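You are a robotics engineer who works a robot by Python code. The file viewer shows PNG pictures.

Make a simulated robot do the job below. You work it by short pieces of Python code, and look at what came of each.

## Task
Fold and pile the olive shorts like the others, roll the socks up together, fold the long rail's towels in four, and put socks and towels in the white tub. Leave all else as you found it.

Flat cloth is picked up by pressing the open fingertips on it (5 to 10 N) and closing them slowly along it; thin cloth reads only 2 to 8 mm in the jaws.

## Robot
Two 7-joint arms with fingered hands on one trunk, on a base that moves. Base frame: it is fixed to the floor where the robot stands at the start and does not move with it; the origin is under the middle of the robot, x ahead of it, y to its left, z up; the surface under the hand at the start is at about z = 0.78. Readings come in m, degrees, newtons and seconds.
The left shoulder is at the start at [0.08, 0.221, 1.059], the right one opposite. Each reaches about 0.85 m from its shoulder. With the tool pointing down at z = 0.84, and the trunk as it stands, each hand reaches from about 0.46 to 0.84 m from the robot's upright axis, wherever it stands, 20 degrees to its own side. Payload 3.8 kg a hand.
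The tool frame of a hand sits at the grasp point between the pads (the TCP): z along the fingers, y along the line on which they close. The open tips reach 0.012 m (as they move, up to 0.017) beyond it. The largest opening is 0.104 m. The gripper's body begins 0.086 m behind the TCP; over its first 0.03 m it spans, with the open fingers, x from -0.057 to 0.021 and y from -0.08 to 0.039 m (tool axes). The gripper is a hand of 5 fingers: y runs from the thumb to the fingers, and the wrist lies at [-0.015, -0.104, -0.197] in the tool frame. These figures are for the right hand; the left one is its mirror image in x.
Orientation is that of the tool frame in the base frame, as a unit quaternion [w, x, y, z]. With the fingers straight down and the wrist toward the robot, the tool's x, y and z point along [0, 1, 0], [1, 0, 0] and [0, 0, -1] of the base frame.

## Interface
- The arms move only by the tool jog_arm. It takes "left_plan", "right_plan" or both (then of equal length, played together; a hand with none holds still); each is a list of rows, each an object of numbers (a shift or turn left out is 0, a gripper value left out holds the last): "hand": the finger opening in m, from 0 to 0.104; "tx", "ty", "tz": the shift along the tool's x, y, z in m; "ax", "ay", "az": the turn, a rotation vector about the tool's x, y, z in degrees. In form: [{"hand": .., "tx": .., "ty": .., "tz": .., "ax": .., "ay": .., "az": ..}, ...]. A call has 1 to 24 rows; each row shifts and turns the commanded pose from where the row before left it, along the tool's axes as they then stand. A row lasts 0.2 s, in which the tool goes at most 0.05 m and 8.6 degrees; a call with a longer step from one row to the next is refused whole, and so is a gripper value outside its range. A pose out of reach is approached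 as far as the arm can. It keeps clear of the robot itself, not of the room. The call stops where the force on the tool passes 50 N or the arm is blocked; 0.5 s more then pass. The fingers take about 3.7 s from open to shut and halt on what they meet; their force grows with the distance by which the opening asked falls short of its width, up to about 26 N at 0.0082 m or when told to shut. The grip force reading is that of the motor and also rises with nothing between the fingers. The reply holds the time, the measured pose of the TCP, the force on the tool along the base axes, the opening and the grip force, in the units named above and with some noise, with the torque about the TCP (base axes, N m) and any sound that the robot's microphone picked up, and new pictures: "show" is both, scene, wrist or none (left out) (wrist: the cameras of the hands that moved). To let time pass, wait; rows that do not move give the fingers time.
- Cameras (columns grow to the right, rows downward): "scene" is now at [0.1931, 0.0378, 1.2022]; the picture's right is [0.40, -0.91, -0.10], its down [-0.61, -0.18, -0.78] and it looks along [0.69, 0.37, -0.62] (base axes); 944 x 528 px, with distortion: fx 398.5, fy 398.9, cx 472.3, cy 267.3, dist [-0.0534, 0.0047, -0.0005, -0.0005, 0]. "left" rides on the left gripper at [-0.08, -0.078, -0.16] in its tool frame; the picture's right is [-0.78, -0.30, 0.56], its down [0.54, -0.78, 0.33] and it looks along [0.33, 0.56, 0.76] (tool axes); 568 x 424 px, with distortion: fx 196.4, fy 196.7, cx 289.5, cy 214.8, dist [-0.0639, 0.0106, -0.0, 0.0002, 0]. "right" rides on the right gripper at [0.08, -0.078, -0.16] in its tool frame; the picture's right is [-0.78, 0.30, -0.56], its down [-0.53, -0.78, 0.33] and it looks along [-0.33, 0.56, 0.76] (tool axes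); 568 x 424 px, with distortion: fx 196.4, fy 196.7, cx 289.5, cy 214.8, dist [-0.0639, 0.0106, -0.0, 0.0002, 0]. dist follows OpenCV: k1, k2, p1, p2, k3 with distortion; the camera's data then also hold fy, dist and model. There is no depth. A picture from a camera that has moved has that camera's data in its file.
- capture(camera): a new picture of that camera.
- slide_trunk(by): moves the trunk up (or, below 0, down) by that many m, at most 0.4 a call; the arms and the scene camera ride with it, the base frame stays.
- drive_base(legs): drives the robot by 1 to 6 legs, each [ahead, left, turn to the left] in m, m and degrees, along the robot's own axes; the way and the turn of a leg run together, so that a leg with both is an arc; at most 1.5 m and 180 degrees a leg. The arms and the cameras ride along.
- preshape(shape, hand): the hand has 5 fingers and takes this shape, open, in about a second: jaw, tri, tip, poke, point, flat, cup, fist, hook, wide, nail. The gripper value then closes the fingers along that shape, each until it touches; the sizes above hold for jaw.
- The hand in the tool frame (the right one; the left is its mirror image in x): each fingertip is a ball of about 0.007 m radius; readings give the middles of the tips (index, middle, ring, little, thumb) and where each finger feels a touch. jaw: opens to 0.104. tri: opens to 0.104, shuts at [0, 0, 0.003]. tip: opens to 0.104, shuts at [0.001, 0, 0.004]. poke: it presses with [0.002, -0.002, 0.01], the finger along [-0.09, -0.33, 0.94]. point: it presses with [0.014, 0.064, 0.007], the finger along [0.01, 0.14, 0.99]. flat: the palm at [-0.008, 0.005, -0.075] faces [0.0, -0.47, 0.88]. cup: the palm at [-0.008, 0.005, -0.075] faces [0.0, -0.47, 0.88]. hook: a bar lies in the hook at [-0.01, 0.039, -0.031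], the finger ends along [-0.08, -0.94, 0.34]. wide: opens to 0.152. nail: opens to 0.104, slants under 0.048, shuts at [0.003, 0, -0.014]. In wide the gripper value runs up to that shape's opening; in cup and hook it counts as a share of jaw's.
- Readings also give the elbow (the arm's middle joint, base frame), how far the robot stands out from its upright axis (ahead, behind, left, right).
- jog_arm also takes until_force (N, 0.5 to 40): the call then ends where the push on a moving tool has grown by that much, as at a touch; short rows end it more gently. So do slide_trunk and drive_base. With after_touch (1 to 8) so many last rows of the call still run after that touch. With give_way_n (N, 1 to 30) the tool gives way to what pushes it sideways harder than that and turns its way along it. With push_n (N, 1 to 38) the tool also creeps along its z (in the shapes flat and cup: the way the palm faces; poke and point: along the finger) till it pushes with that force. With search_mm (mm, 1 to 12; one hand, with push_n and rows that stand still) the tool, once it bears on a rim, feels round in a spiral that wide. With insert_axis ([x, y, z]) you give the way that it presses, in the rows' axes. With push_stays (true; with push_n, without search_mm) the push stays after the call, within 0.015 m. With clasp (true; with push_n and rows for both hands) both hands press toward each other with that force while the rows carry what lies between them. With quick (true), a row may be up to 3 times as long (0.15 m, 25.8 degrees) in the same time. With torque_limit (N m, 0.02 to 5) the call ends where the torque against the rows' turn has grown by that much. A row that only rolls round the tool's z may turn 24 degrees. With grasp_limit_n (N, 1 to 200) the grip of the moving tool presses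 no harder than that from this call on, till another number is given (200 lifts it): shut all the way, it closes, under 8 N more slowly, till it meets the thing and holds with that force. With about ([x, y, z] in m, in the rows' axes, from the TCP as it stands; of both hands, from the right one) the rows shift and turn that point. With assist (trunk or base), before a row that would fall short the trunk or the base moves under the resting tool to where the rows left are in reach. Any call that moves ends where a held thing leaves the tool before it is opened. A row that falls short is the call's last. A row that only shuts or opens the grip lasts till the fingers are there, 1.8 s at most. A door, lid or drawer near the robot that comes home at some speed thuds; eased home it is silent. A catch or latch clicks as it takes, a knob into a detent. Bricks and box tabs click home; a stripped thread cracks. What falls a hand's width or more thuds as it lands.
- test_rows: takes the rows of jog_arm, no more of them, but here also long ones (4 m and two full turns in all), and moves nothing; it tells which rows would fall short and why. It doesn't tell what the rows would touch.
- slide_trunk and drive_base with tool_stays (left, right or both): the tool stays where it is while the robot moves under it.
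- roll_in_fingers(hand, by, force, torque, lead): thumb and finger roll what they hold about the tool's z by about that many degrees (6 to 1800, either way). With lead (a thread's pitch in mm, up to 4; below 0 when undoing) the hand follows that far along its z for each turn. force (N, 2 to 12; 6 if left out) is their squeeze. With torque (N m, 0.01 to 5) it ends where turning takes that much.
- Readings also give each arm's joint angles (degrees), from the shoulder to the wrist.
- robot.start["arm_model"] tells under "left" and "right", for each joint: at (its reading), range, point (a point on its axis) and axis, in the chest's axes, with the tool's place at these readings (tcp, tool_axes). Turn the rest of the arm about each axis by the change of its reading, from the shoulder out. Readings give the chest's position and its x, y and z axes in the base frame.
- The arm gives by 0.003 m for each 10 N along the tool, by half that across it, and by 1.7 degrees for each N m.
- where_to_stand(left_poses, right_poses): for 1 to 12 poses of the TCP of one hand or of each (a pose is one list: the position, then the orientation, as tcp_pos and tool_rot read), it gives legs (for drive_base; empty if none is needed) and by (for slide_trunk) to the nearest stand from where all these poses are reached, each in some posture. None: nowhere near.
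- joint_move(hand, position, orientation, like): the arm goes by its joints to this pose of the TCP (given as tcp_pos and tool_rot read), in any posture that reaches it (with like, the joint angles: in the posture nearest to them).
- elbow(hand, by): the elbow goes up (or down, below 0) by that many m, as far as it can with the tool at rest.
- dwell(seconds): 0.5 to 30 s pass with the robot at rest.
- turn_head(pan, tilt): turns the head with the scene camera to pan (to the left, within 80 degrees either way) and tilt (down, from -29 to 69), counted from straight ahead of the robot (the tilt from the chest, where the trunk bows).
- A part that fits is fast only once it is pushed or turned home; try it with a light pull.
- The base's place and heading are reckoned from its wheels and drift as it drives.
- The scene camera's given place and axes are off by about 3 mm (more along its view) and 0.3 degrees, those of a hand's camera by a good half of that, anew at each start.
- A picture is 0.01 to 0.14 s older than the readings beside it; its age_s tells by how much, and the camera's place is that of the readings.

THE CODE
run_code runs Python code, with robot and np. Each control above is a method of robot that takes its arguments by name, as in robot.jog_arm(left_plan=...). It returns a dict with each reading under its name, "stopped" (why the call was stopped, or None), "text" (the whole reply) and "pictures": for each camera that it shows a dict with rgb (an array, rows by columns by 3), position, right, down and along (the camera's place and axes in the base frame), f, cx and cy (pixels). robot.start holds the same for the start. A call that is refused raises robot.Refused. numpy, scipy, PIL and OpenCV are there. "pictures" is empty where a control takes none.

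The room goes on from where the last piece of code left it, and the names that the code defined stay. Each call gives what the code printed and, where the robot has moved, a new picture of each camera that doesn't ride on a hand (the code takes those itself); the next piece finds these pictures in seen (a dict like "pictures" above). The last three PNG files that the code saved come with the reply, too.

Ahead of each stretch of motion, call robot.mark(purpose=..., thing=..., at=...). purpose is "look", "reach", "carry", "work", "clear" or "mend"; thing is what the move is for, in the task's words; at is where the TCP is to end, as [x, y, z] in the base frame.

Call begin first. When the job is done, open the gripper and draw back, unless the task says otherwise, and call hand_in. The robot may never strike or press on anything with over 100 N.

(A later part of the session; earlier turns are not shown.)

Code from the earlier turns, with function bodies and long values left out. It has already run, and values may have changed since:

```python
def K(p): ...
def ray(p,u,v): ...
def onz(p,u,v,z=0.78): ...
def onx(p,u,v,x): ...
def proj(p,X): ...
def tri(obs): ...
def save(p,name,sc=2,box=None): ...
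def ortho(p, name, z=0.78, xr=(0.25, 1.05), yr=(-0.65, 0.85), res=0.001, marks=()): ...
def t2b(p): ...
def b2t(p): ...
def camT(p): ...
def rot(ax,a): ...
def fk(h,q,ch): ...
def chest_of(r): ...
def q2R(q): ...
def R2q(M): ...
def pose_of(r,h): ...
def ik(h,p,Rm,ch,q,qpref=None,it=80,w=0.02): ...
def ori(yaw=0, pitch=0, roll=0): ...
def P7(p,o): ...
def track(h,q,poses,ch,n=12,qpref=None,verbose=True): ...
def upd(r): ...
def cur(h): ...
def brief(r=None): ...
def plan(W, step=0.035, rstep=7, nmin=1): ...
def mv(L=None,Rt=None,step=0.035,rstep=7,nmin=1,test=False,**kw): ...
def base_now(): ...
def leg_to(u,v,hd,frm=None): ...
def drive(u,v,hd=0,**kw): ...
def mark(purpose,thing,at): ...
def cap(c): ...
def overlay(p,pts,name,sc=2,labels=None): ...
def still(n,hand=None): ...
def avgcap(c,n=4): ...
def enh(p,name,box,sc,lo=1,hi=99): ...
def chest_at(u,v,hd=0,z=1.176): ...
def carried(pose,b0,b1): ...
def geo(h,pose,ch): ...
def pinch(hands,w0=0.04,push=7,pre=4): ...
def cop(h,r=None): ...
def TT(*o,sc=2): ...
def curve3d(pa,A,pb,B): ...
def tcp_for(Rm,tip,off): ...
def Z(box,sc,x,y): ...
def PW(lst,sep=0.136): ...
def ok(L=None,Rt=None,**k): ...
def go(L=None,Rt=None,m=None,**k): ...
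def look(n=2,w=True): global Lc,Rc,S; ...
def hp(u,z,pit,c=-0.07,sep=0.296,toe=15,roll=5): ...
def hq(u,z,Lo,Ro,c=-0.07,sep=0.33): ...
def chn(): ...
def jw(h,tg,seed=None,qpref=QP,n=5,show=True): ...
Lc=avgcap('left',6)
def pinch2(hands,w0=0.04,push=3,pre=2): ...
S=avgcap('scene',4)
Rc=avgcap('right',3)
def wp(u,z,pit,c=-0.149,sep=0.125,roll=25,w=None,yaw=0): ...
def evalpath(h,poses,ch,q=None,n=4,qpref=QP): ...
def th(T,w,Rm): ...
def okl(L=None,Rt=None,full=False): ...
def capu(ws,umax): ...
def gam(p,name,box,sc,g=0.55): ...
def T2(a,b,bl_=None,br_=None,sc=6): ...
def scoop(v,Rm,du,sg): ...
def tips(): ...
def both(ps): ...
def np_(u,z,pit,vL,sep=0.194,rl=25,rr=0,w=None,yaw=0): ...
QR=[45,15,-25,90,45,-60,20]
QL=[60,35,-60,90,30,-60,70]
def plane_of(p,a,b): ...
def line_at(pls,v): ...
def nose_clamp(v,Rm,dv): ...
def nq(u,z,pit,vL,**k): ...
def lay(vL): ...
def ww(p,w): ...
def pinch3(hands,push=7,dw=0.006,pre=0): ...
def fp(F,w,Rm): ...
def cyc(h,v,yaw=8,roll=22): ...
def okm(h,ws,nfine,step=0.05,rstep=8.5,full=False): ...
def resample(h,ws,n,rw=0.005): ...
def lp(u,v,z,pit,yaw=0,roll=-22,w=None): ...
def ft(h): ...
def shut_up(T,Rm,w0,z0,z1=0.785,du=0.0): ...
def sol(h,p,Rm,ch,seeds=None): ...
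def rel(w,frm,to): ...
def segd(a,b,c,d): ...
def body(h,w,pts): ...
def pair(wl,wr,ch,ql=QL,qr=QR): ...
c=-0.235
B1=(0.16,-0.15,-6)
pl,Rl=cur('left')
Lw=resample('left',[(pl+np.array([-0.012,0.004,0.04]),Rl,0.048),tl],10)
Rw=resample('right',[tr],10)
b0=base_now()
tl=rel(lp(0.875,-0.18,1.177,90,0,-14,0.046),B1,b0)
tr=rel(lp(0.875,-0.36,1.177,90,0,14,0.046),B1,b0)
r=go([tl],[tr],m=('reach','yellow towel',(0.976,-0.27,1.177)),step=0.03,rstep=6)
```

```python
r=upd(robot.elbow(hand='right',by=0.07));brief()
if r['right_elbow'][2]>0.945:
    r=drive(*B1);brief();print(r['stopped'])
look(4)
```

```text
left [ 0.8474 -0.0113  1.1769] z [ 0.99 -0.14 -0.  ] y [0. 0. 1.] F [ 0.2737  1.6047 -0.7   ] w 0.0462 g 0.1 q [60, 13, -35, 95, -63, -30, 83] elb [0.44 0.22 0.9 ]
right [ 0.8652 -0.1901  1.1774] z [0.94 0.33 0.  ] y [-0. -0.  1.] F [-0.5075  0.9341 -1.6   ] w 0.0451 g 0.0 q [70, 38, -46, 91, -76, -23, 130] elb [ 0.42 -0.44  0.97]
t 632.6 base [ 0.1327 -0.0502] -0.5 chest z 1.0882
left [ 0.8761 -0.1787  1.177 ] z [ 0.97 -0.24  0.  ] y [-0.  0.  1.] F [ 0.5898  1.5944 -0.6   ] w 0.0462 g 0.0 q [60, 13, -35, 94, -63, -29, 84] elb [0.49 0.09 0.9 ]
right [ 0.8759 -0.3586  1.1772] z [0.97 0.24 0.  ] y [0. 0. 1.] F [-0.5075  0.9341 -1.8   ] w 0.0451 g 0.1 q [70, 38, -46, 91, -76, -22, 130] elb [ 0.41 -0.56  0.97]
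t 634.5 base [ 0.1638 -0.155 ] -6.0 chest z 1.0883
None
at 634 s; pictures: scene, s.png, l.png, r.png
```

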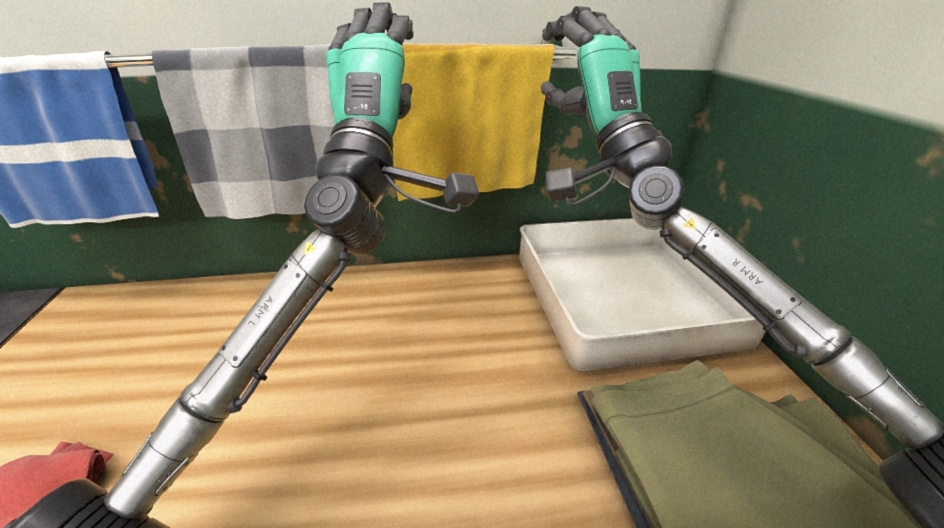

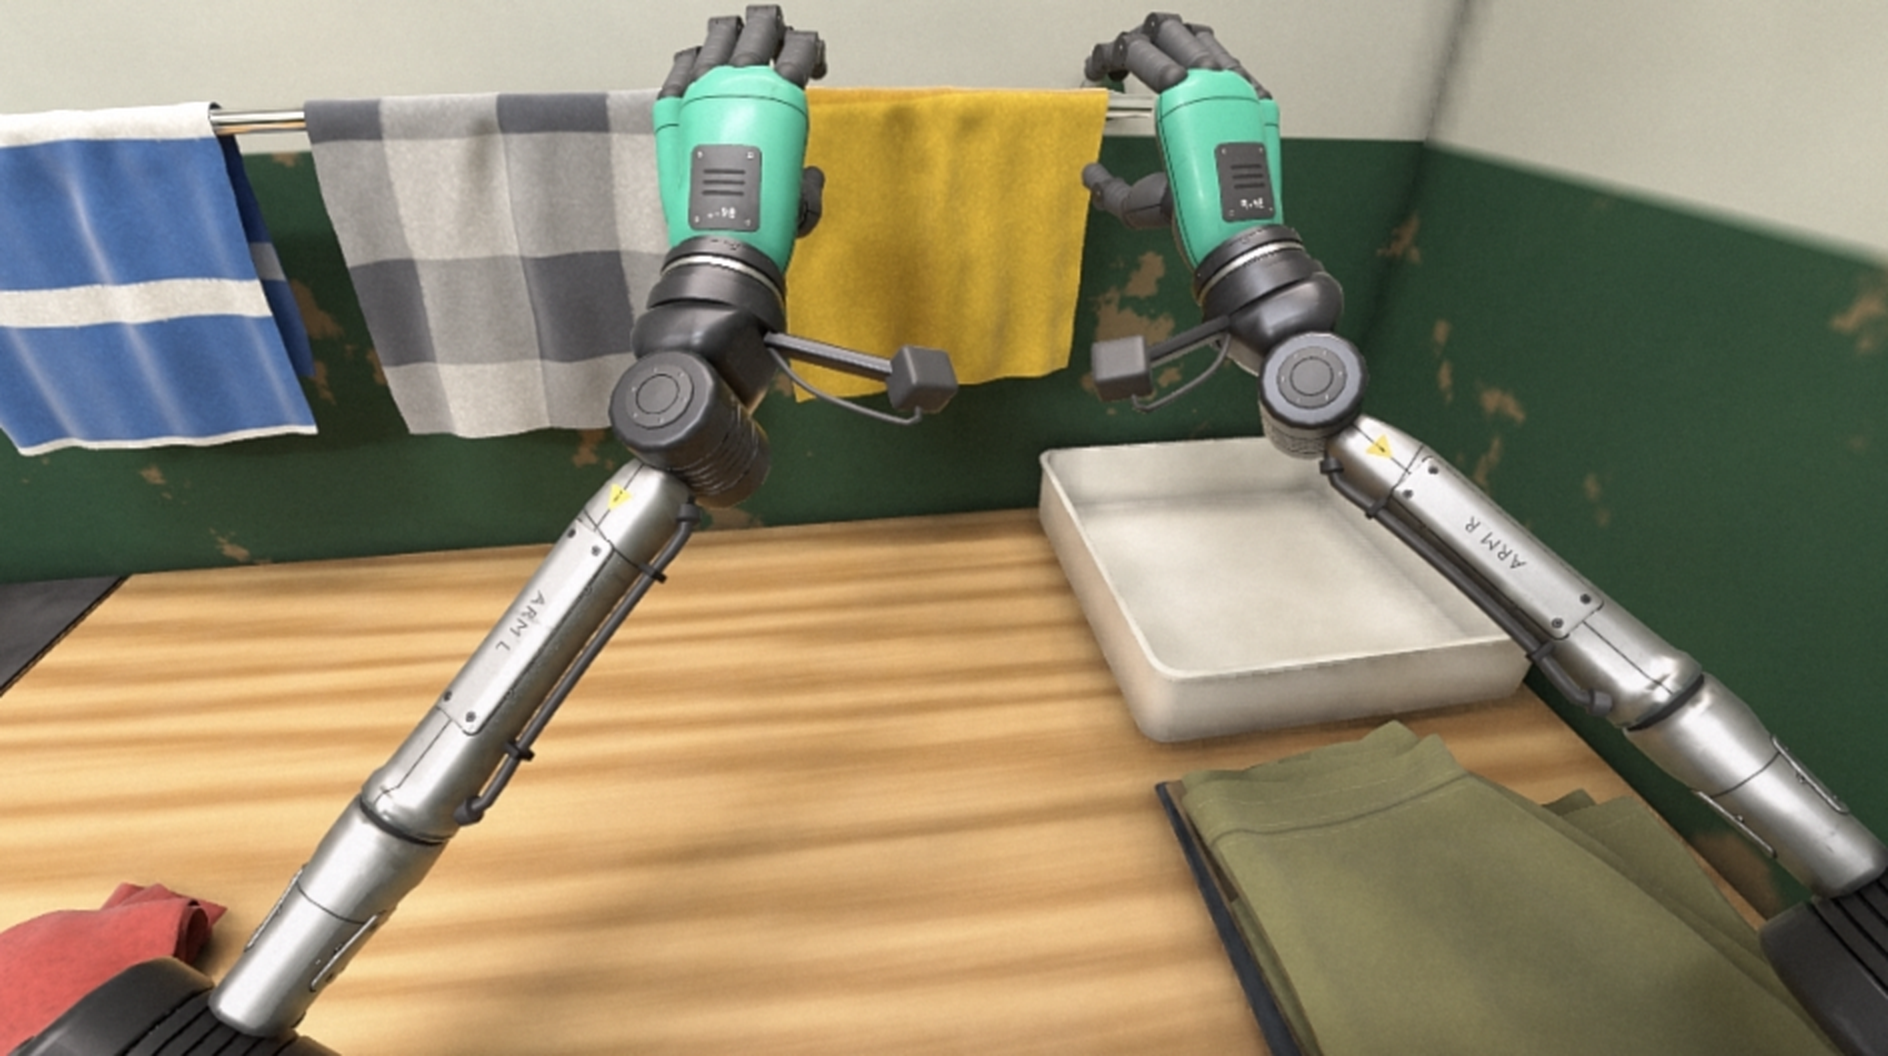

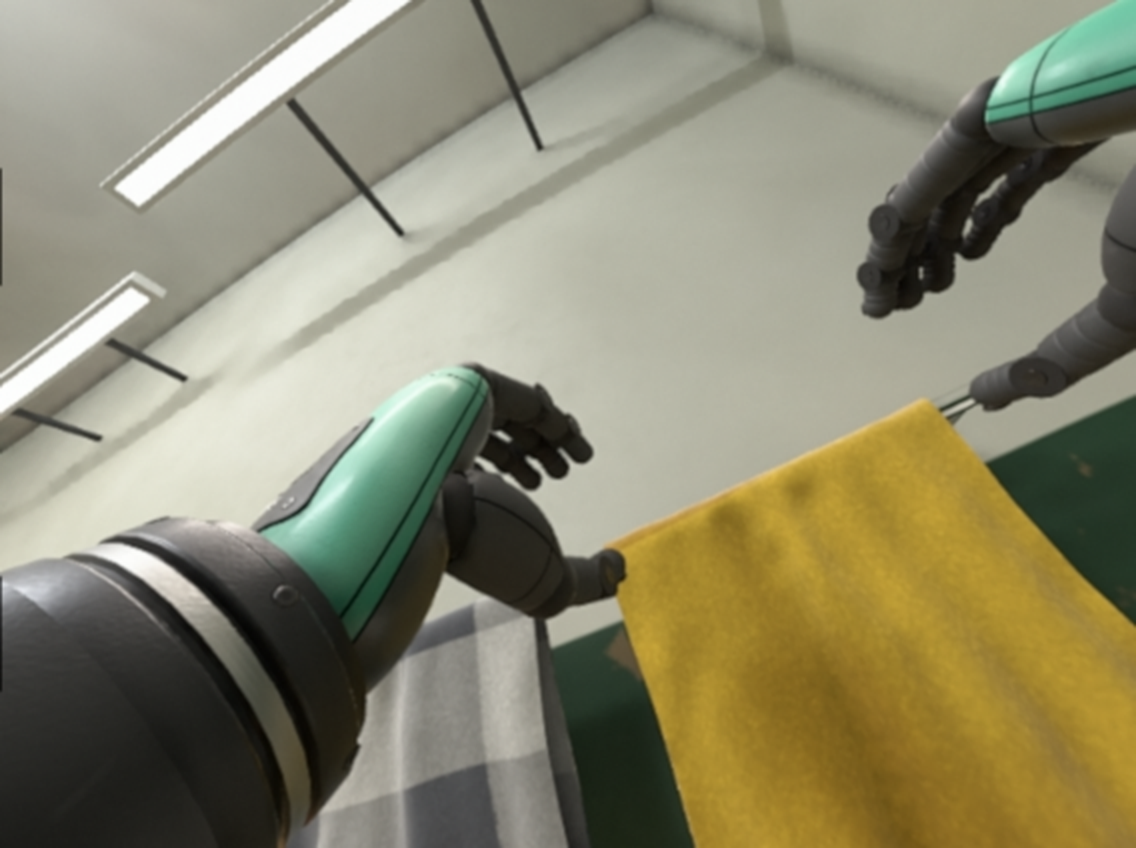

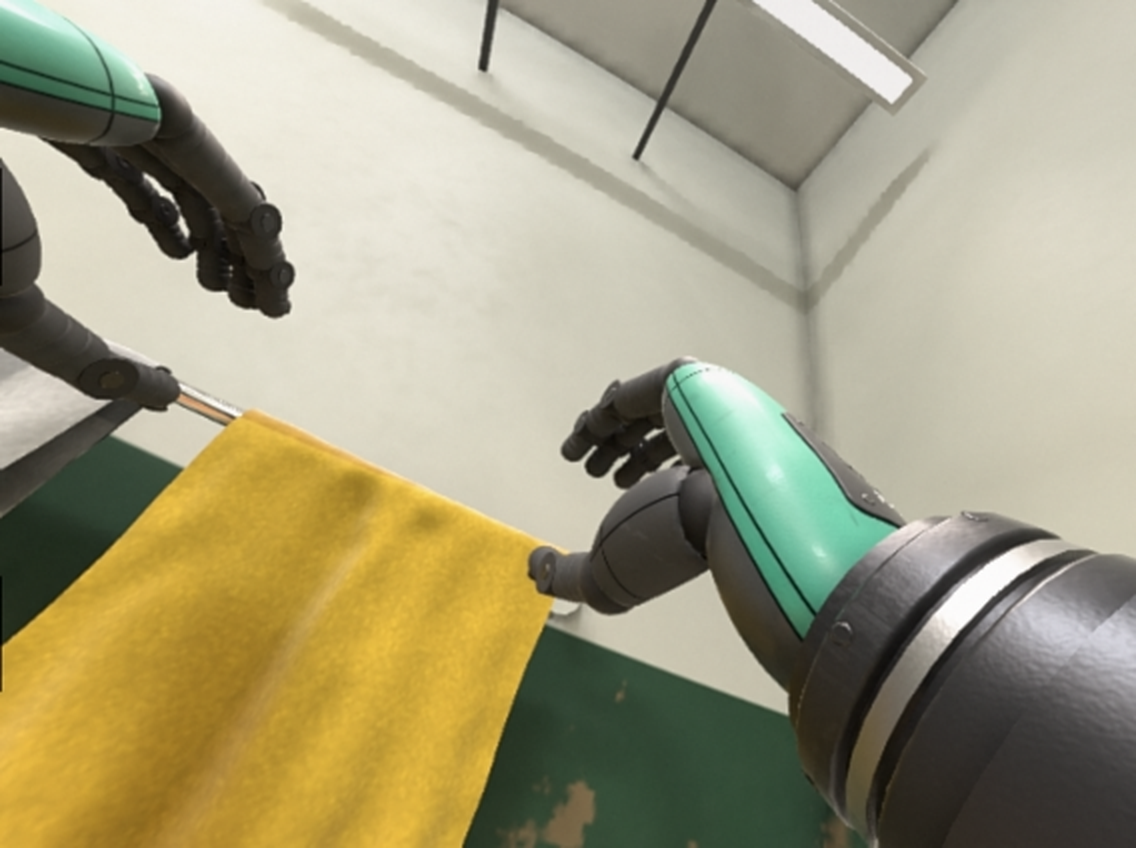

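```python
bl=(440,180,510,230);br=(75,175,145,225);bs=(530,30,600,80)
gam(Lc,'a.png',bl,14,0.7);gam(Rc,'b.png',br,14,0.7);gam(S,'c.png',bs,14,0.7)
```

```text
at 634 s; pictures: a.png, b.png, c.png
```

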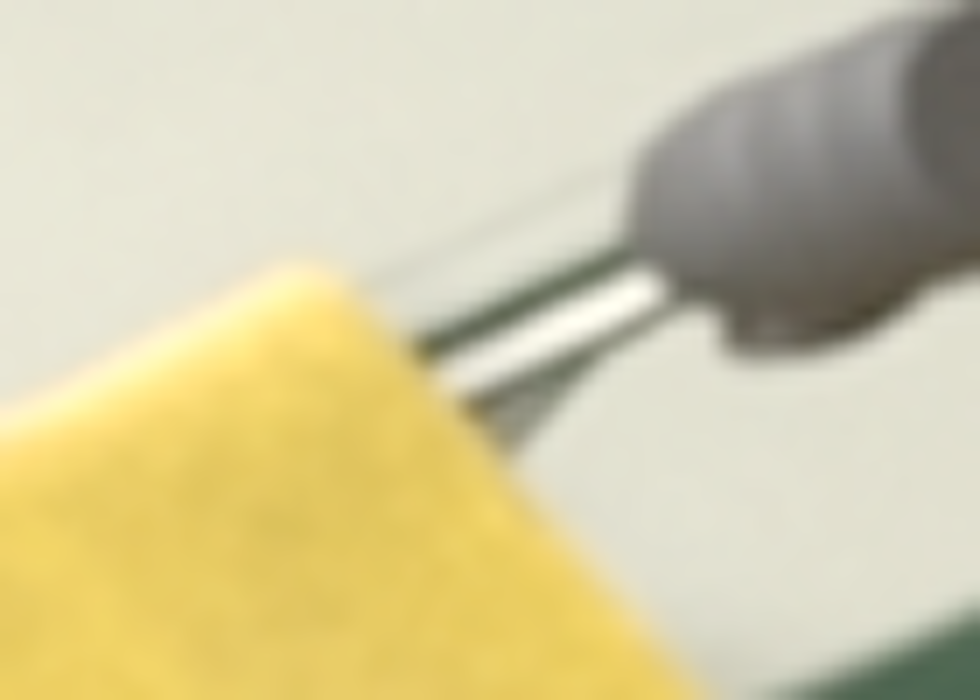

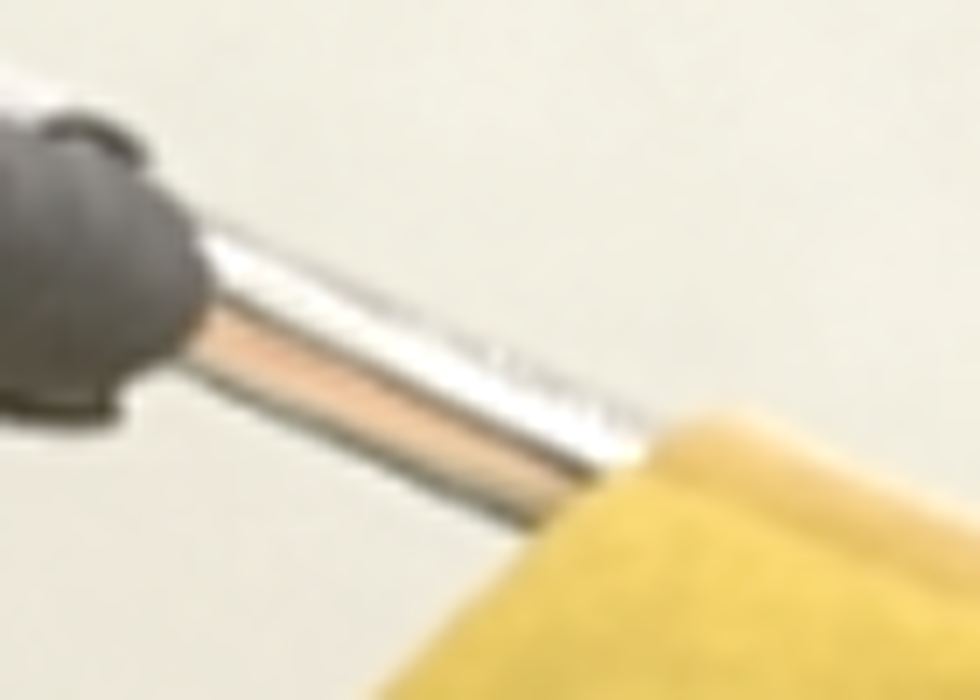

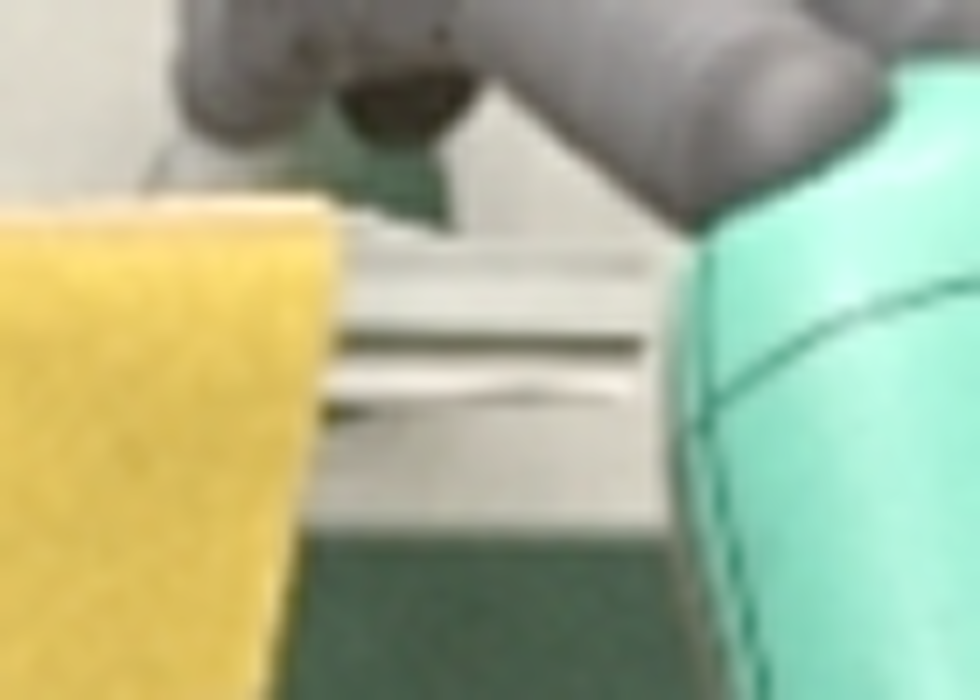

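```python
def Zp(box,sc,x,y): return box[0]+(x+0.5)/sc-0.5,box[1]+(y+0.5)/sc-0.5
obs=[(Lc,Zp(bl,14,480,220),1),(Lc,Zp(bl,14,550,378),-1),(Rc,Zp(br,14,450,322),1),(Rc,Zp(br,14,390,472),-1),(S,Zp(bs,14,480,245),1),(S,Zp(bs,14,480,408),-1)]
A=[];bb=[]
for p,(x,y),s in obs:
    d=ray(p,x,y);o=np.array(p['position']);n=np.array([-d[2],d[0]]);n/=np.linalg.norm(n)
    A.append([n[0],n[1],s]);bb.append(n@o[[0,2]])
    t=(0.976-o[0])/d[0];print(o+t*d,np.degrees(np.arctan2(d[2],d[0])))
A=np.array(A);x=np.linalg.lstsq(A,np.array(bb),rcond=None)[0];print(x,A@x-bb)
TT((Lc,)+Z(bl,14,310,258),(S,)+Z(bs,14,335,200))
TT((Lc,608,546),(Rc,)+Z(br,14,725,405))
print(ft('left'),ft('right'))
```

```text
[ 0.976  -0.4089  1.1832] 17.039814437764797
[ 0.976  -0.4026  1.1674] 13.96504440454274
[ 0.976  -0.1297  1.1805] 16.645386899088397
[ 0.976  -0.1361  1.1657] 13.773867027141403
[ 0.976  -0.4096  1.1841] -4.313954736252956
[ 0.976  -0.4116  1.1686] -5.727037165502468
[0.9821 1.1758 0.0076] [-0.0012 -0.0009  0.0014  0.0008 -0.0002  0.0001]
   [ 0.9779 -0.3954  1.1869] [[-0.7, 0.1], [0.4, 0.3]]
   [ 0.9615 -0.1639  1.1794] [[-0.1, -0.2], [-0.2, 0.3]]
[[ 0.8786 -0.1858  1.2075]
 [ 0.8821 -0.1689  1.2075]
 [ 0.8832 -0.1523  1.2085]
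 [ 0.8749 -0.1341  1.2094]
 [ 0.8791 -0.18    1.1461]] [[ 0.8788 -0.3523  1.2072]
 [ 0.8826 -0.3682  1.2064]
 [ 0.8831 -0.3853  1.208 ]
 [ 0.8745 -0.4035  1.21  ]
 [ 0.8787 -0.3589  1.1467]]
at 634 s; pictures: none, as the robot has not moved
```

```python
def rp(u,z,pit,vl,vr,w=None,roll=14):
    return lp(u,vl,z,pit,0,-roll,w),lp(u,vr,z,pit,0,roll,w)
vl,vr=-0.186,-0.367
Lw,Rw=both([rp(0.94,1.176,92,vl,vr,0.044),rp(0.962,1.175,92,vl,vr,0.042),rp(0.980,1.175,92,vl,vr,0.040)])
r=go(Lw,Rw,m=('reach','yellow towel',(0.98,-0.277,1.175)),step=0.016)
look(3);tips()
```

```text
left [ 0.9803 -0.1864  1.1755] z [ 0.97 -0.24  0.04] y [-0.04  0.    1.  ] F [ 0.0862  1.6741 -0.5   ] w 0.0403 g 0.1 q [80, 10, -47, 59, -91, -31, 127] elb [0.54 0.06 0.98]
right [ 0.9803 -0.3684  1.175 ] z [0.97 0.24 0.03] y [-0.04  0.    1.  ] F [-0.4831  0.7118 -1.7   ] w 0.0392 g 0.1 q [93, 25, -71, 51, -101, -34, 172] elb [ 0.48 -0.5   1.04]
t 636.7 base [ 0.1638 -0.1549] -6.0 chest z 1.0886
left_fingertips: [[-0.0057, 0.0266, 0.0044], [0.0105, 0.0266, 0.0047], [0.027, 0.0278, 0.0002], [0.0421, 0.0309, -0.0119], [-0.0001, -0.0279, 0.0025]]
right_fingertips: [[0.0057, 0.0263, 0.0044], [-0.0109, 0.026, 0.004], [-0.0281, 0.0277, 0.0001], [-0.043, 0.0296, -0.0122], [-0.0001, -0.0281, 0.003]]
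at 638 s; pictures: scene, s.png, l.png, r.png
```

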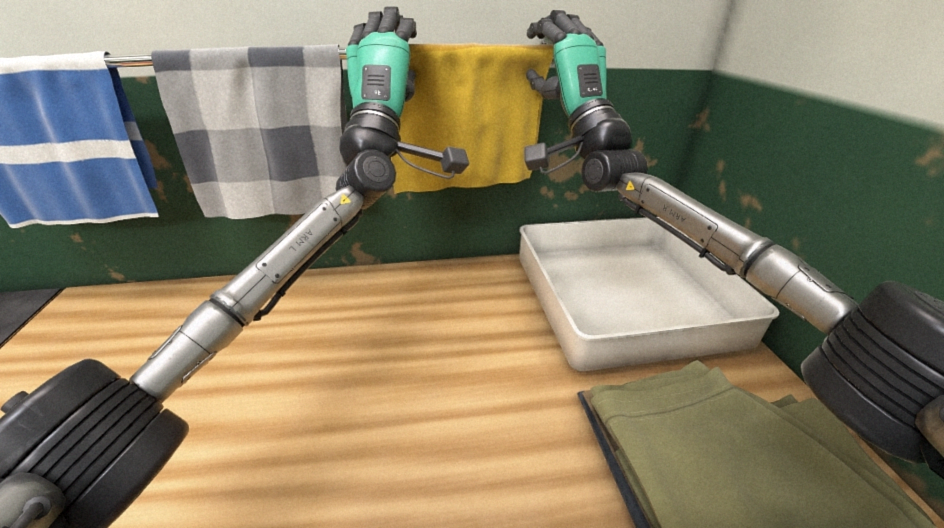

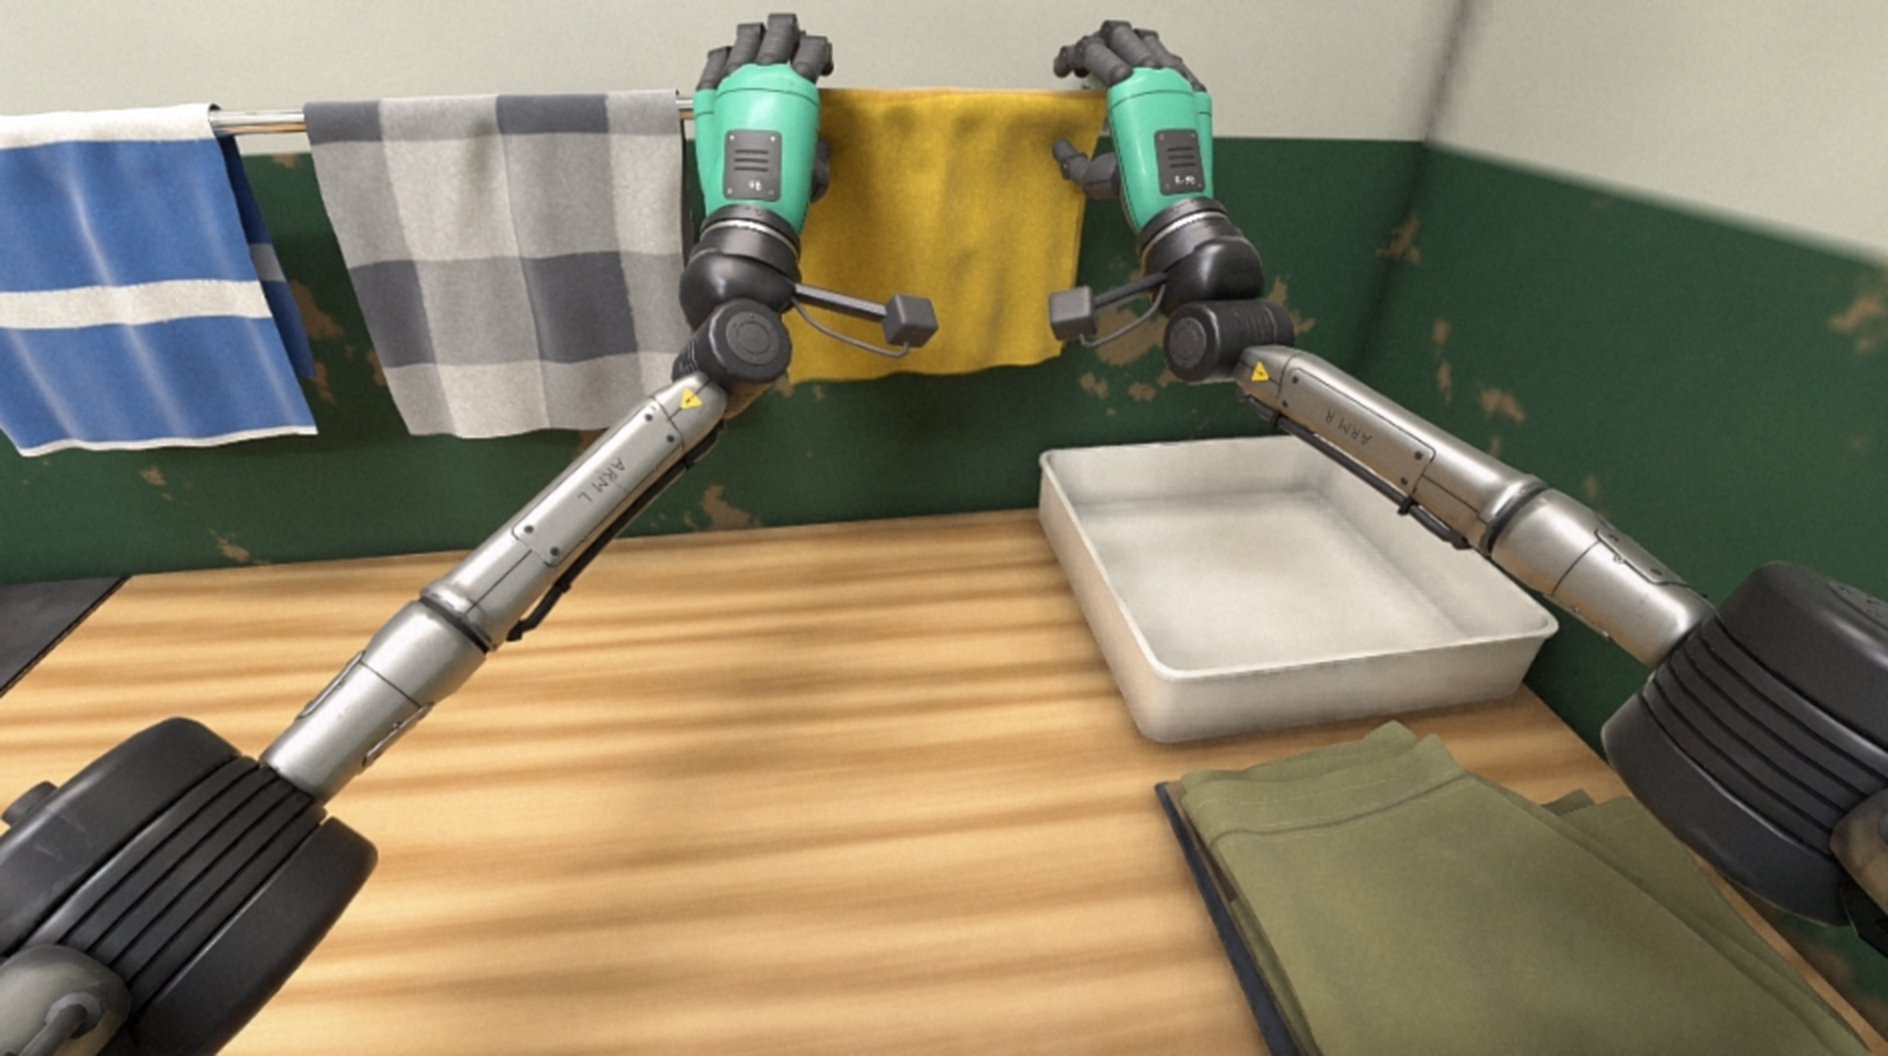

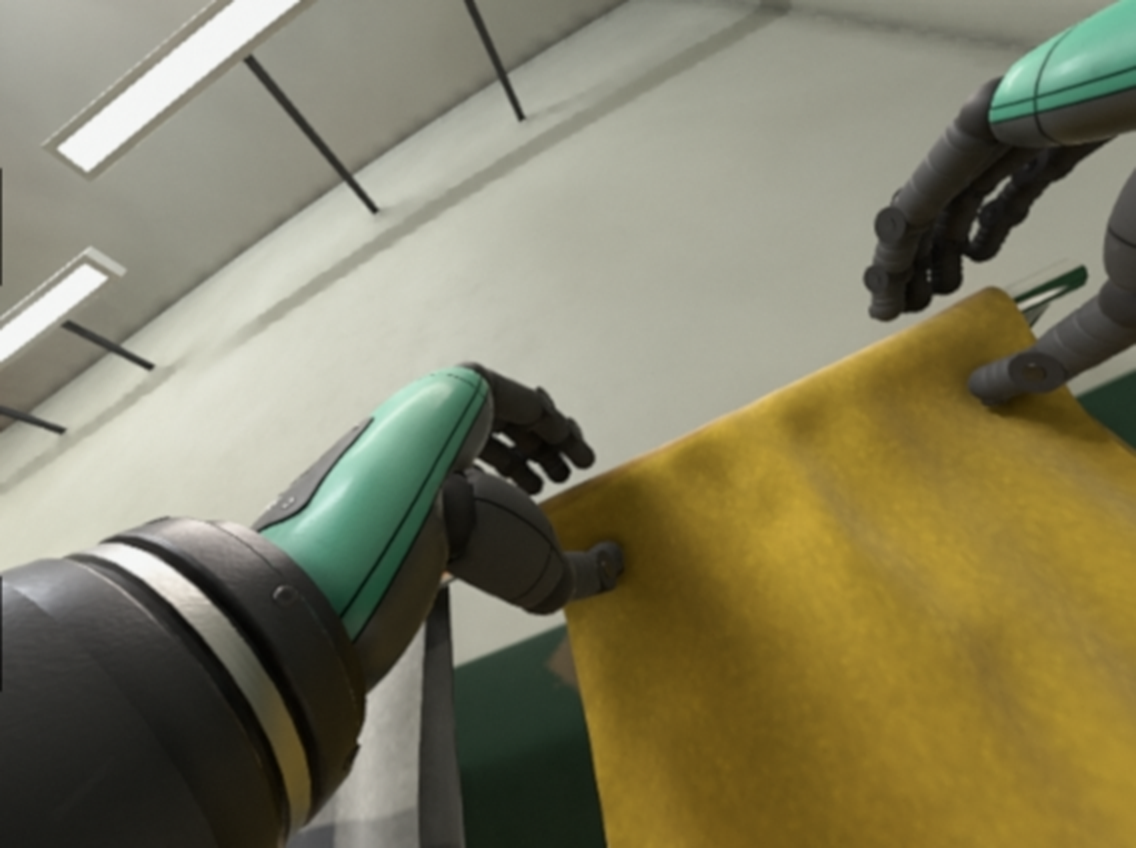

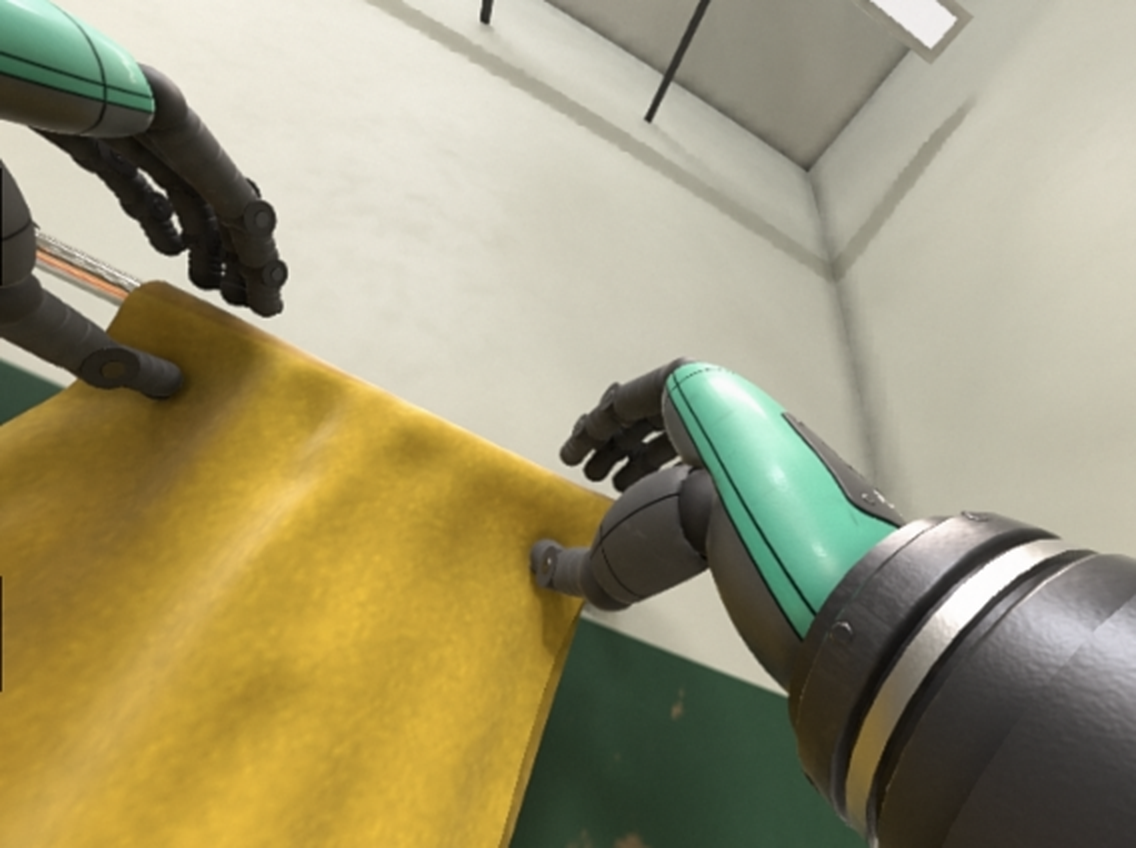

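```python
bl=(480,115,560,175);br=(10,105,90,165)
gam(Lc,'a.png',bl,12,0.7);gam(Rc,'b.png',br,12,0.7)
```

```text
at 638 s; pictures: a.png, b.png
```

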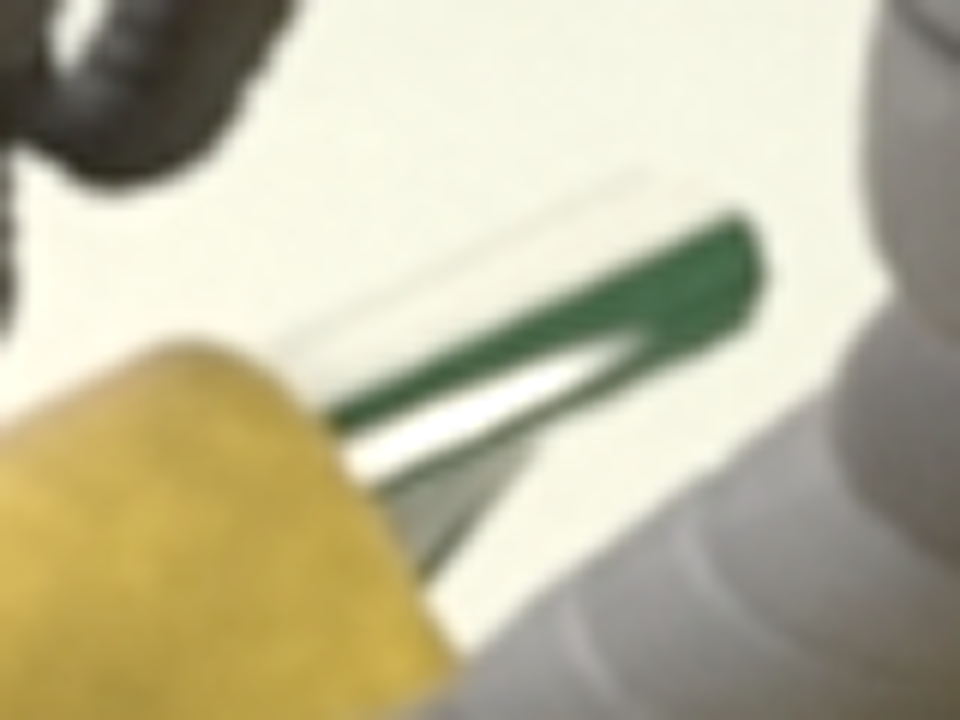

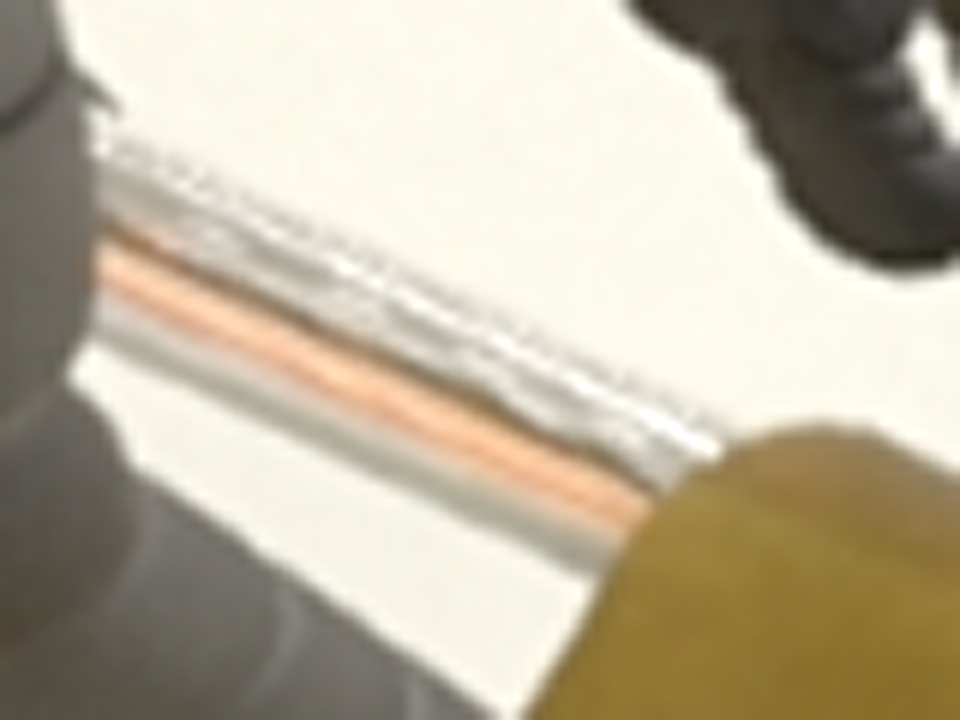

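```python
obs2=[(Lc,Zp(bl,12,480,243),1),(Lc,Zp(bl,12,600,400),-1),(Rc,Zp(br,12,450,292),1),(Rc,Zp(br,12,380,485),-1)]
def railfit(ob):
    A=[];bb=[]
    for p,(x,y),s in ob:
        d=ray(p,x,y);o=np.array(p['position']);n=np.array([-d[2],d[0]]);n/=np.linalg.norm(n)
        A.append([n[0],n[1],s]);bb.append(n@o[[0,2]])
    A=np.array(A);x=np.linalg.lstsq(A,np.array(bb),rcond=None)[0];print(x,A@x-bb)
railfit(obs[:2]+obs2[:2]);railfit(obs[2:4]+obs2[2:]);railfit(obs+obs2)
for p,(x,y) in ((Rc,Zp(br,12,665,495)),(Lc,Zp(bl,12,330,420))):
    d=ray(p,x,y);o=np.array(p['position']);print(o+d*(0.967-o[0])/d[0])
```

```text
[0.9925 1.1798 0.0078] [-0.0003  0.0003  0.0003 -0.0003]
[0.9899 1.1768 0.0076] [ 0.0001 -0.0001 -0.0001  0.0001]
[0.9854 1.176  0.0076] [-0.002  -0.0014  0.0006  0.0002  0.0002  0.0007  0.0001 -0.0007  0.0012  0.0013]
[ 0.967  -0.1614  1.1668]
[ 0.967  -0.385   1.1675]
at 638 s; pictures: none, as the robot has not moved
```

```python
Lw,Rw=both([rp(0.985,1.176,92,vl,vr,0.036),rp(0.989,1.1765,92,vl,vr,0.032)]+[rp(0.989,1.1765,92,vl,vr,0.0)]*2)
r=go(Lw,Rw,m=('reach','yellow towel',(0.989,-0.277,1.176)),grasp_limit_n=8)
if r:
    print(r['stopped']);look(3);tips();print(ft('left'),ft('right'))
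    gam(Lc,'a.png',(400,90,568,230),7,0.6);gam(Rc,'b.png',(0,90,168,230),7,0.6)
```

```text
left [ 0.9885 -0.1851  1.1776] z [ 0.97 -0.25  0.04] y [-0.04 -0.    1.  ] F [3.726  1.7138 2.5   ] w 0.0045 g 8.3 q [82, 9, -48, 55, -93, -31, 131] elb [0.54 0.06 0.99]
right [ 0.9815 -0.3664  1.1791] z [0.97 0.23 0.04] y [-0.04  0.    1.  ] F [-3.7374  0.8494  2.7   ] w 0.0106 g 7.6 q [99, 25, -85, 50, -89, -38, 172] elb [ 0.48 -0.5   1.07]
t 641.9 base [ 0.1638 -0.1548] -6.0 chest z 1.0881
  | left_touch: [[-0.0072, 0.0057, 0.0022], -, -, -, [-0.0006, -0.0079, 0.0002]]
  | right_touch: [-, -, -, [-0.0426, 0.0045, -0.0102], -]
None
left_fingertips: [[-0.0065, 0.0114, 0.0049], [0.0107, 0.0092, 0.005], [0.028, 0.009, 0.0022], [0.0418, 0.0138, -0.0121], [0.0003, -0.0136, 0.0031]]
left_touch: [[-0.0072, 0.0057, 0.0022], -, -, -, [-0.0006, -0.0079, 0.0002]]
right_fingertips: [[0.0065, 0.0128, 0.0046], [-0.0112, 0.0119, 0.0052], [-0.028, 0.0108, 0.0009], [-0.0428, 0.0084, -0.0123], [0.0002, -0.0191, 0.0042]]
right_touch: [-, -, -, [-0.0426, 0.0045, -0.0102], -]
[[ 0.9912 -0.1926  1.1891]
 [ 0.9956 -0.176   1.1871]
 [ 0.9972 -0.1585  1.1869]
 [ 0.9865 -0.1416  1.1913]
 [ 0.992  -0.1856  1.1641]] [[ 0.9839 -0.3589  1.192 ]
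 [ 0.9887 -0.376   1.1913]
 [ 0.9884 -0.3933  1.1903]
 [ 0.9792 -0.4108  1.1875]
 [ 0.9863 -0.3652  1.1602]]
at 643 s; pictures: scene, r.png, a.png, b.png
```

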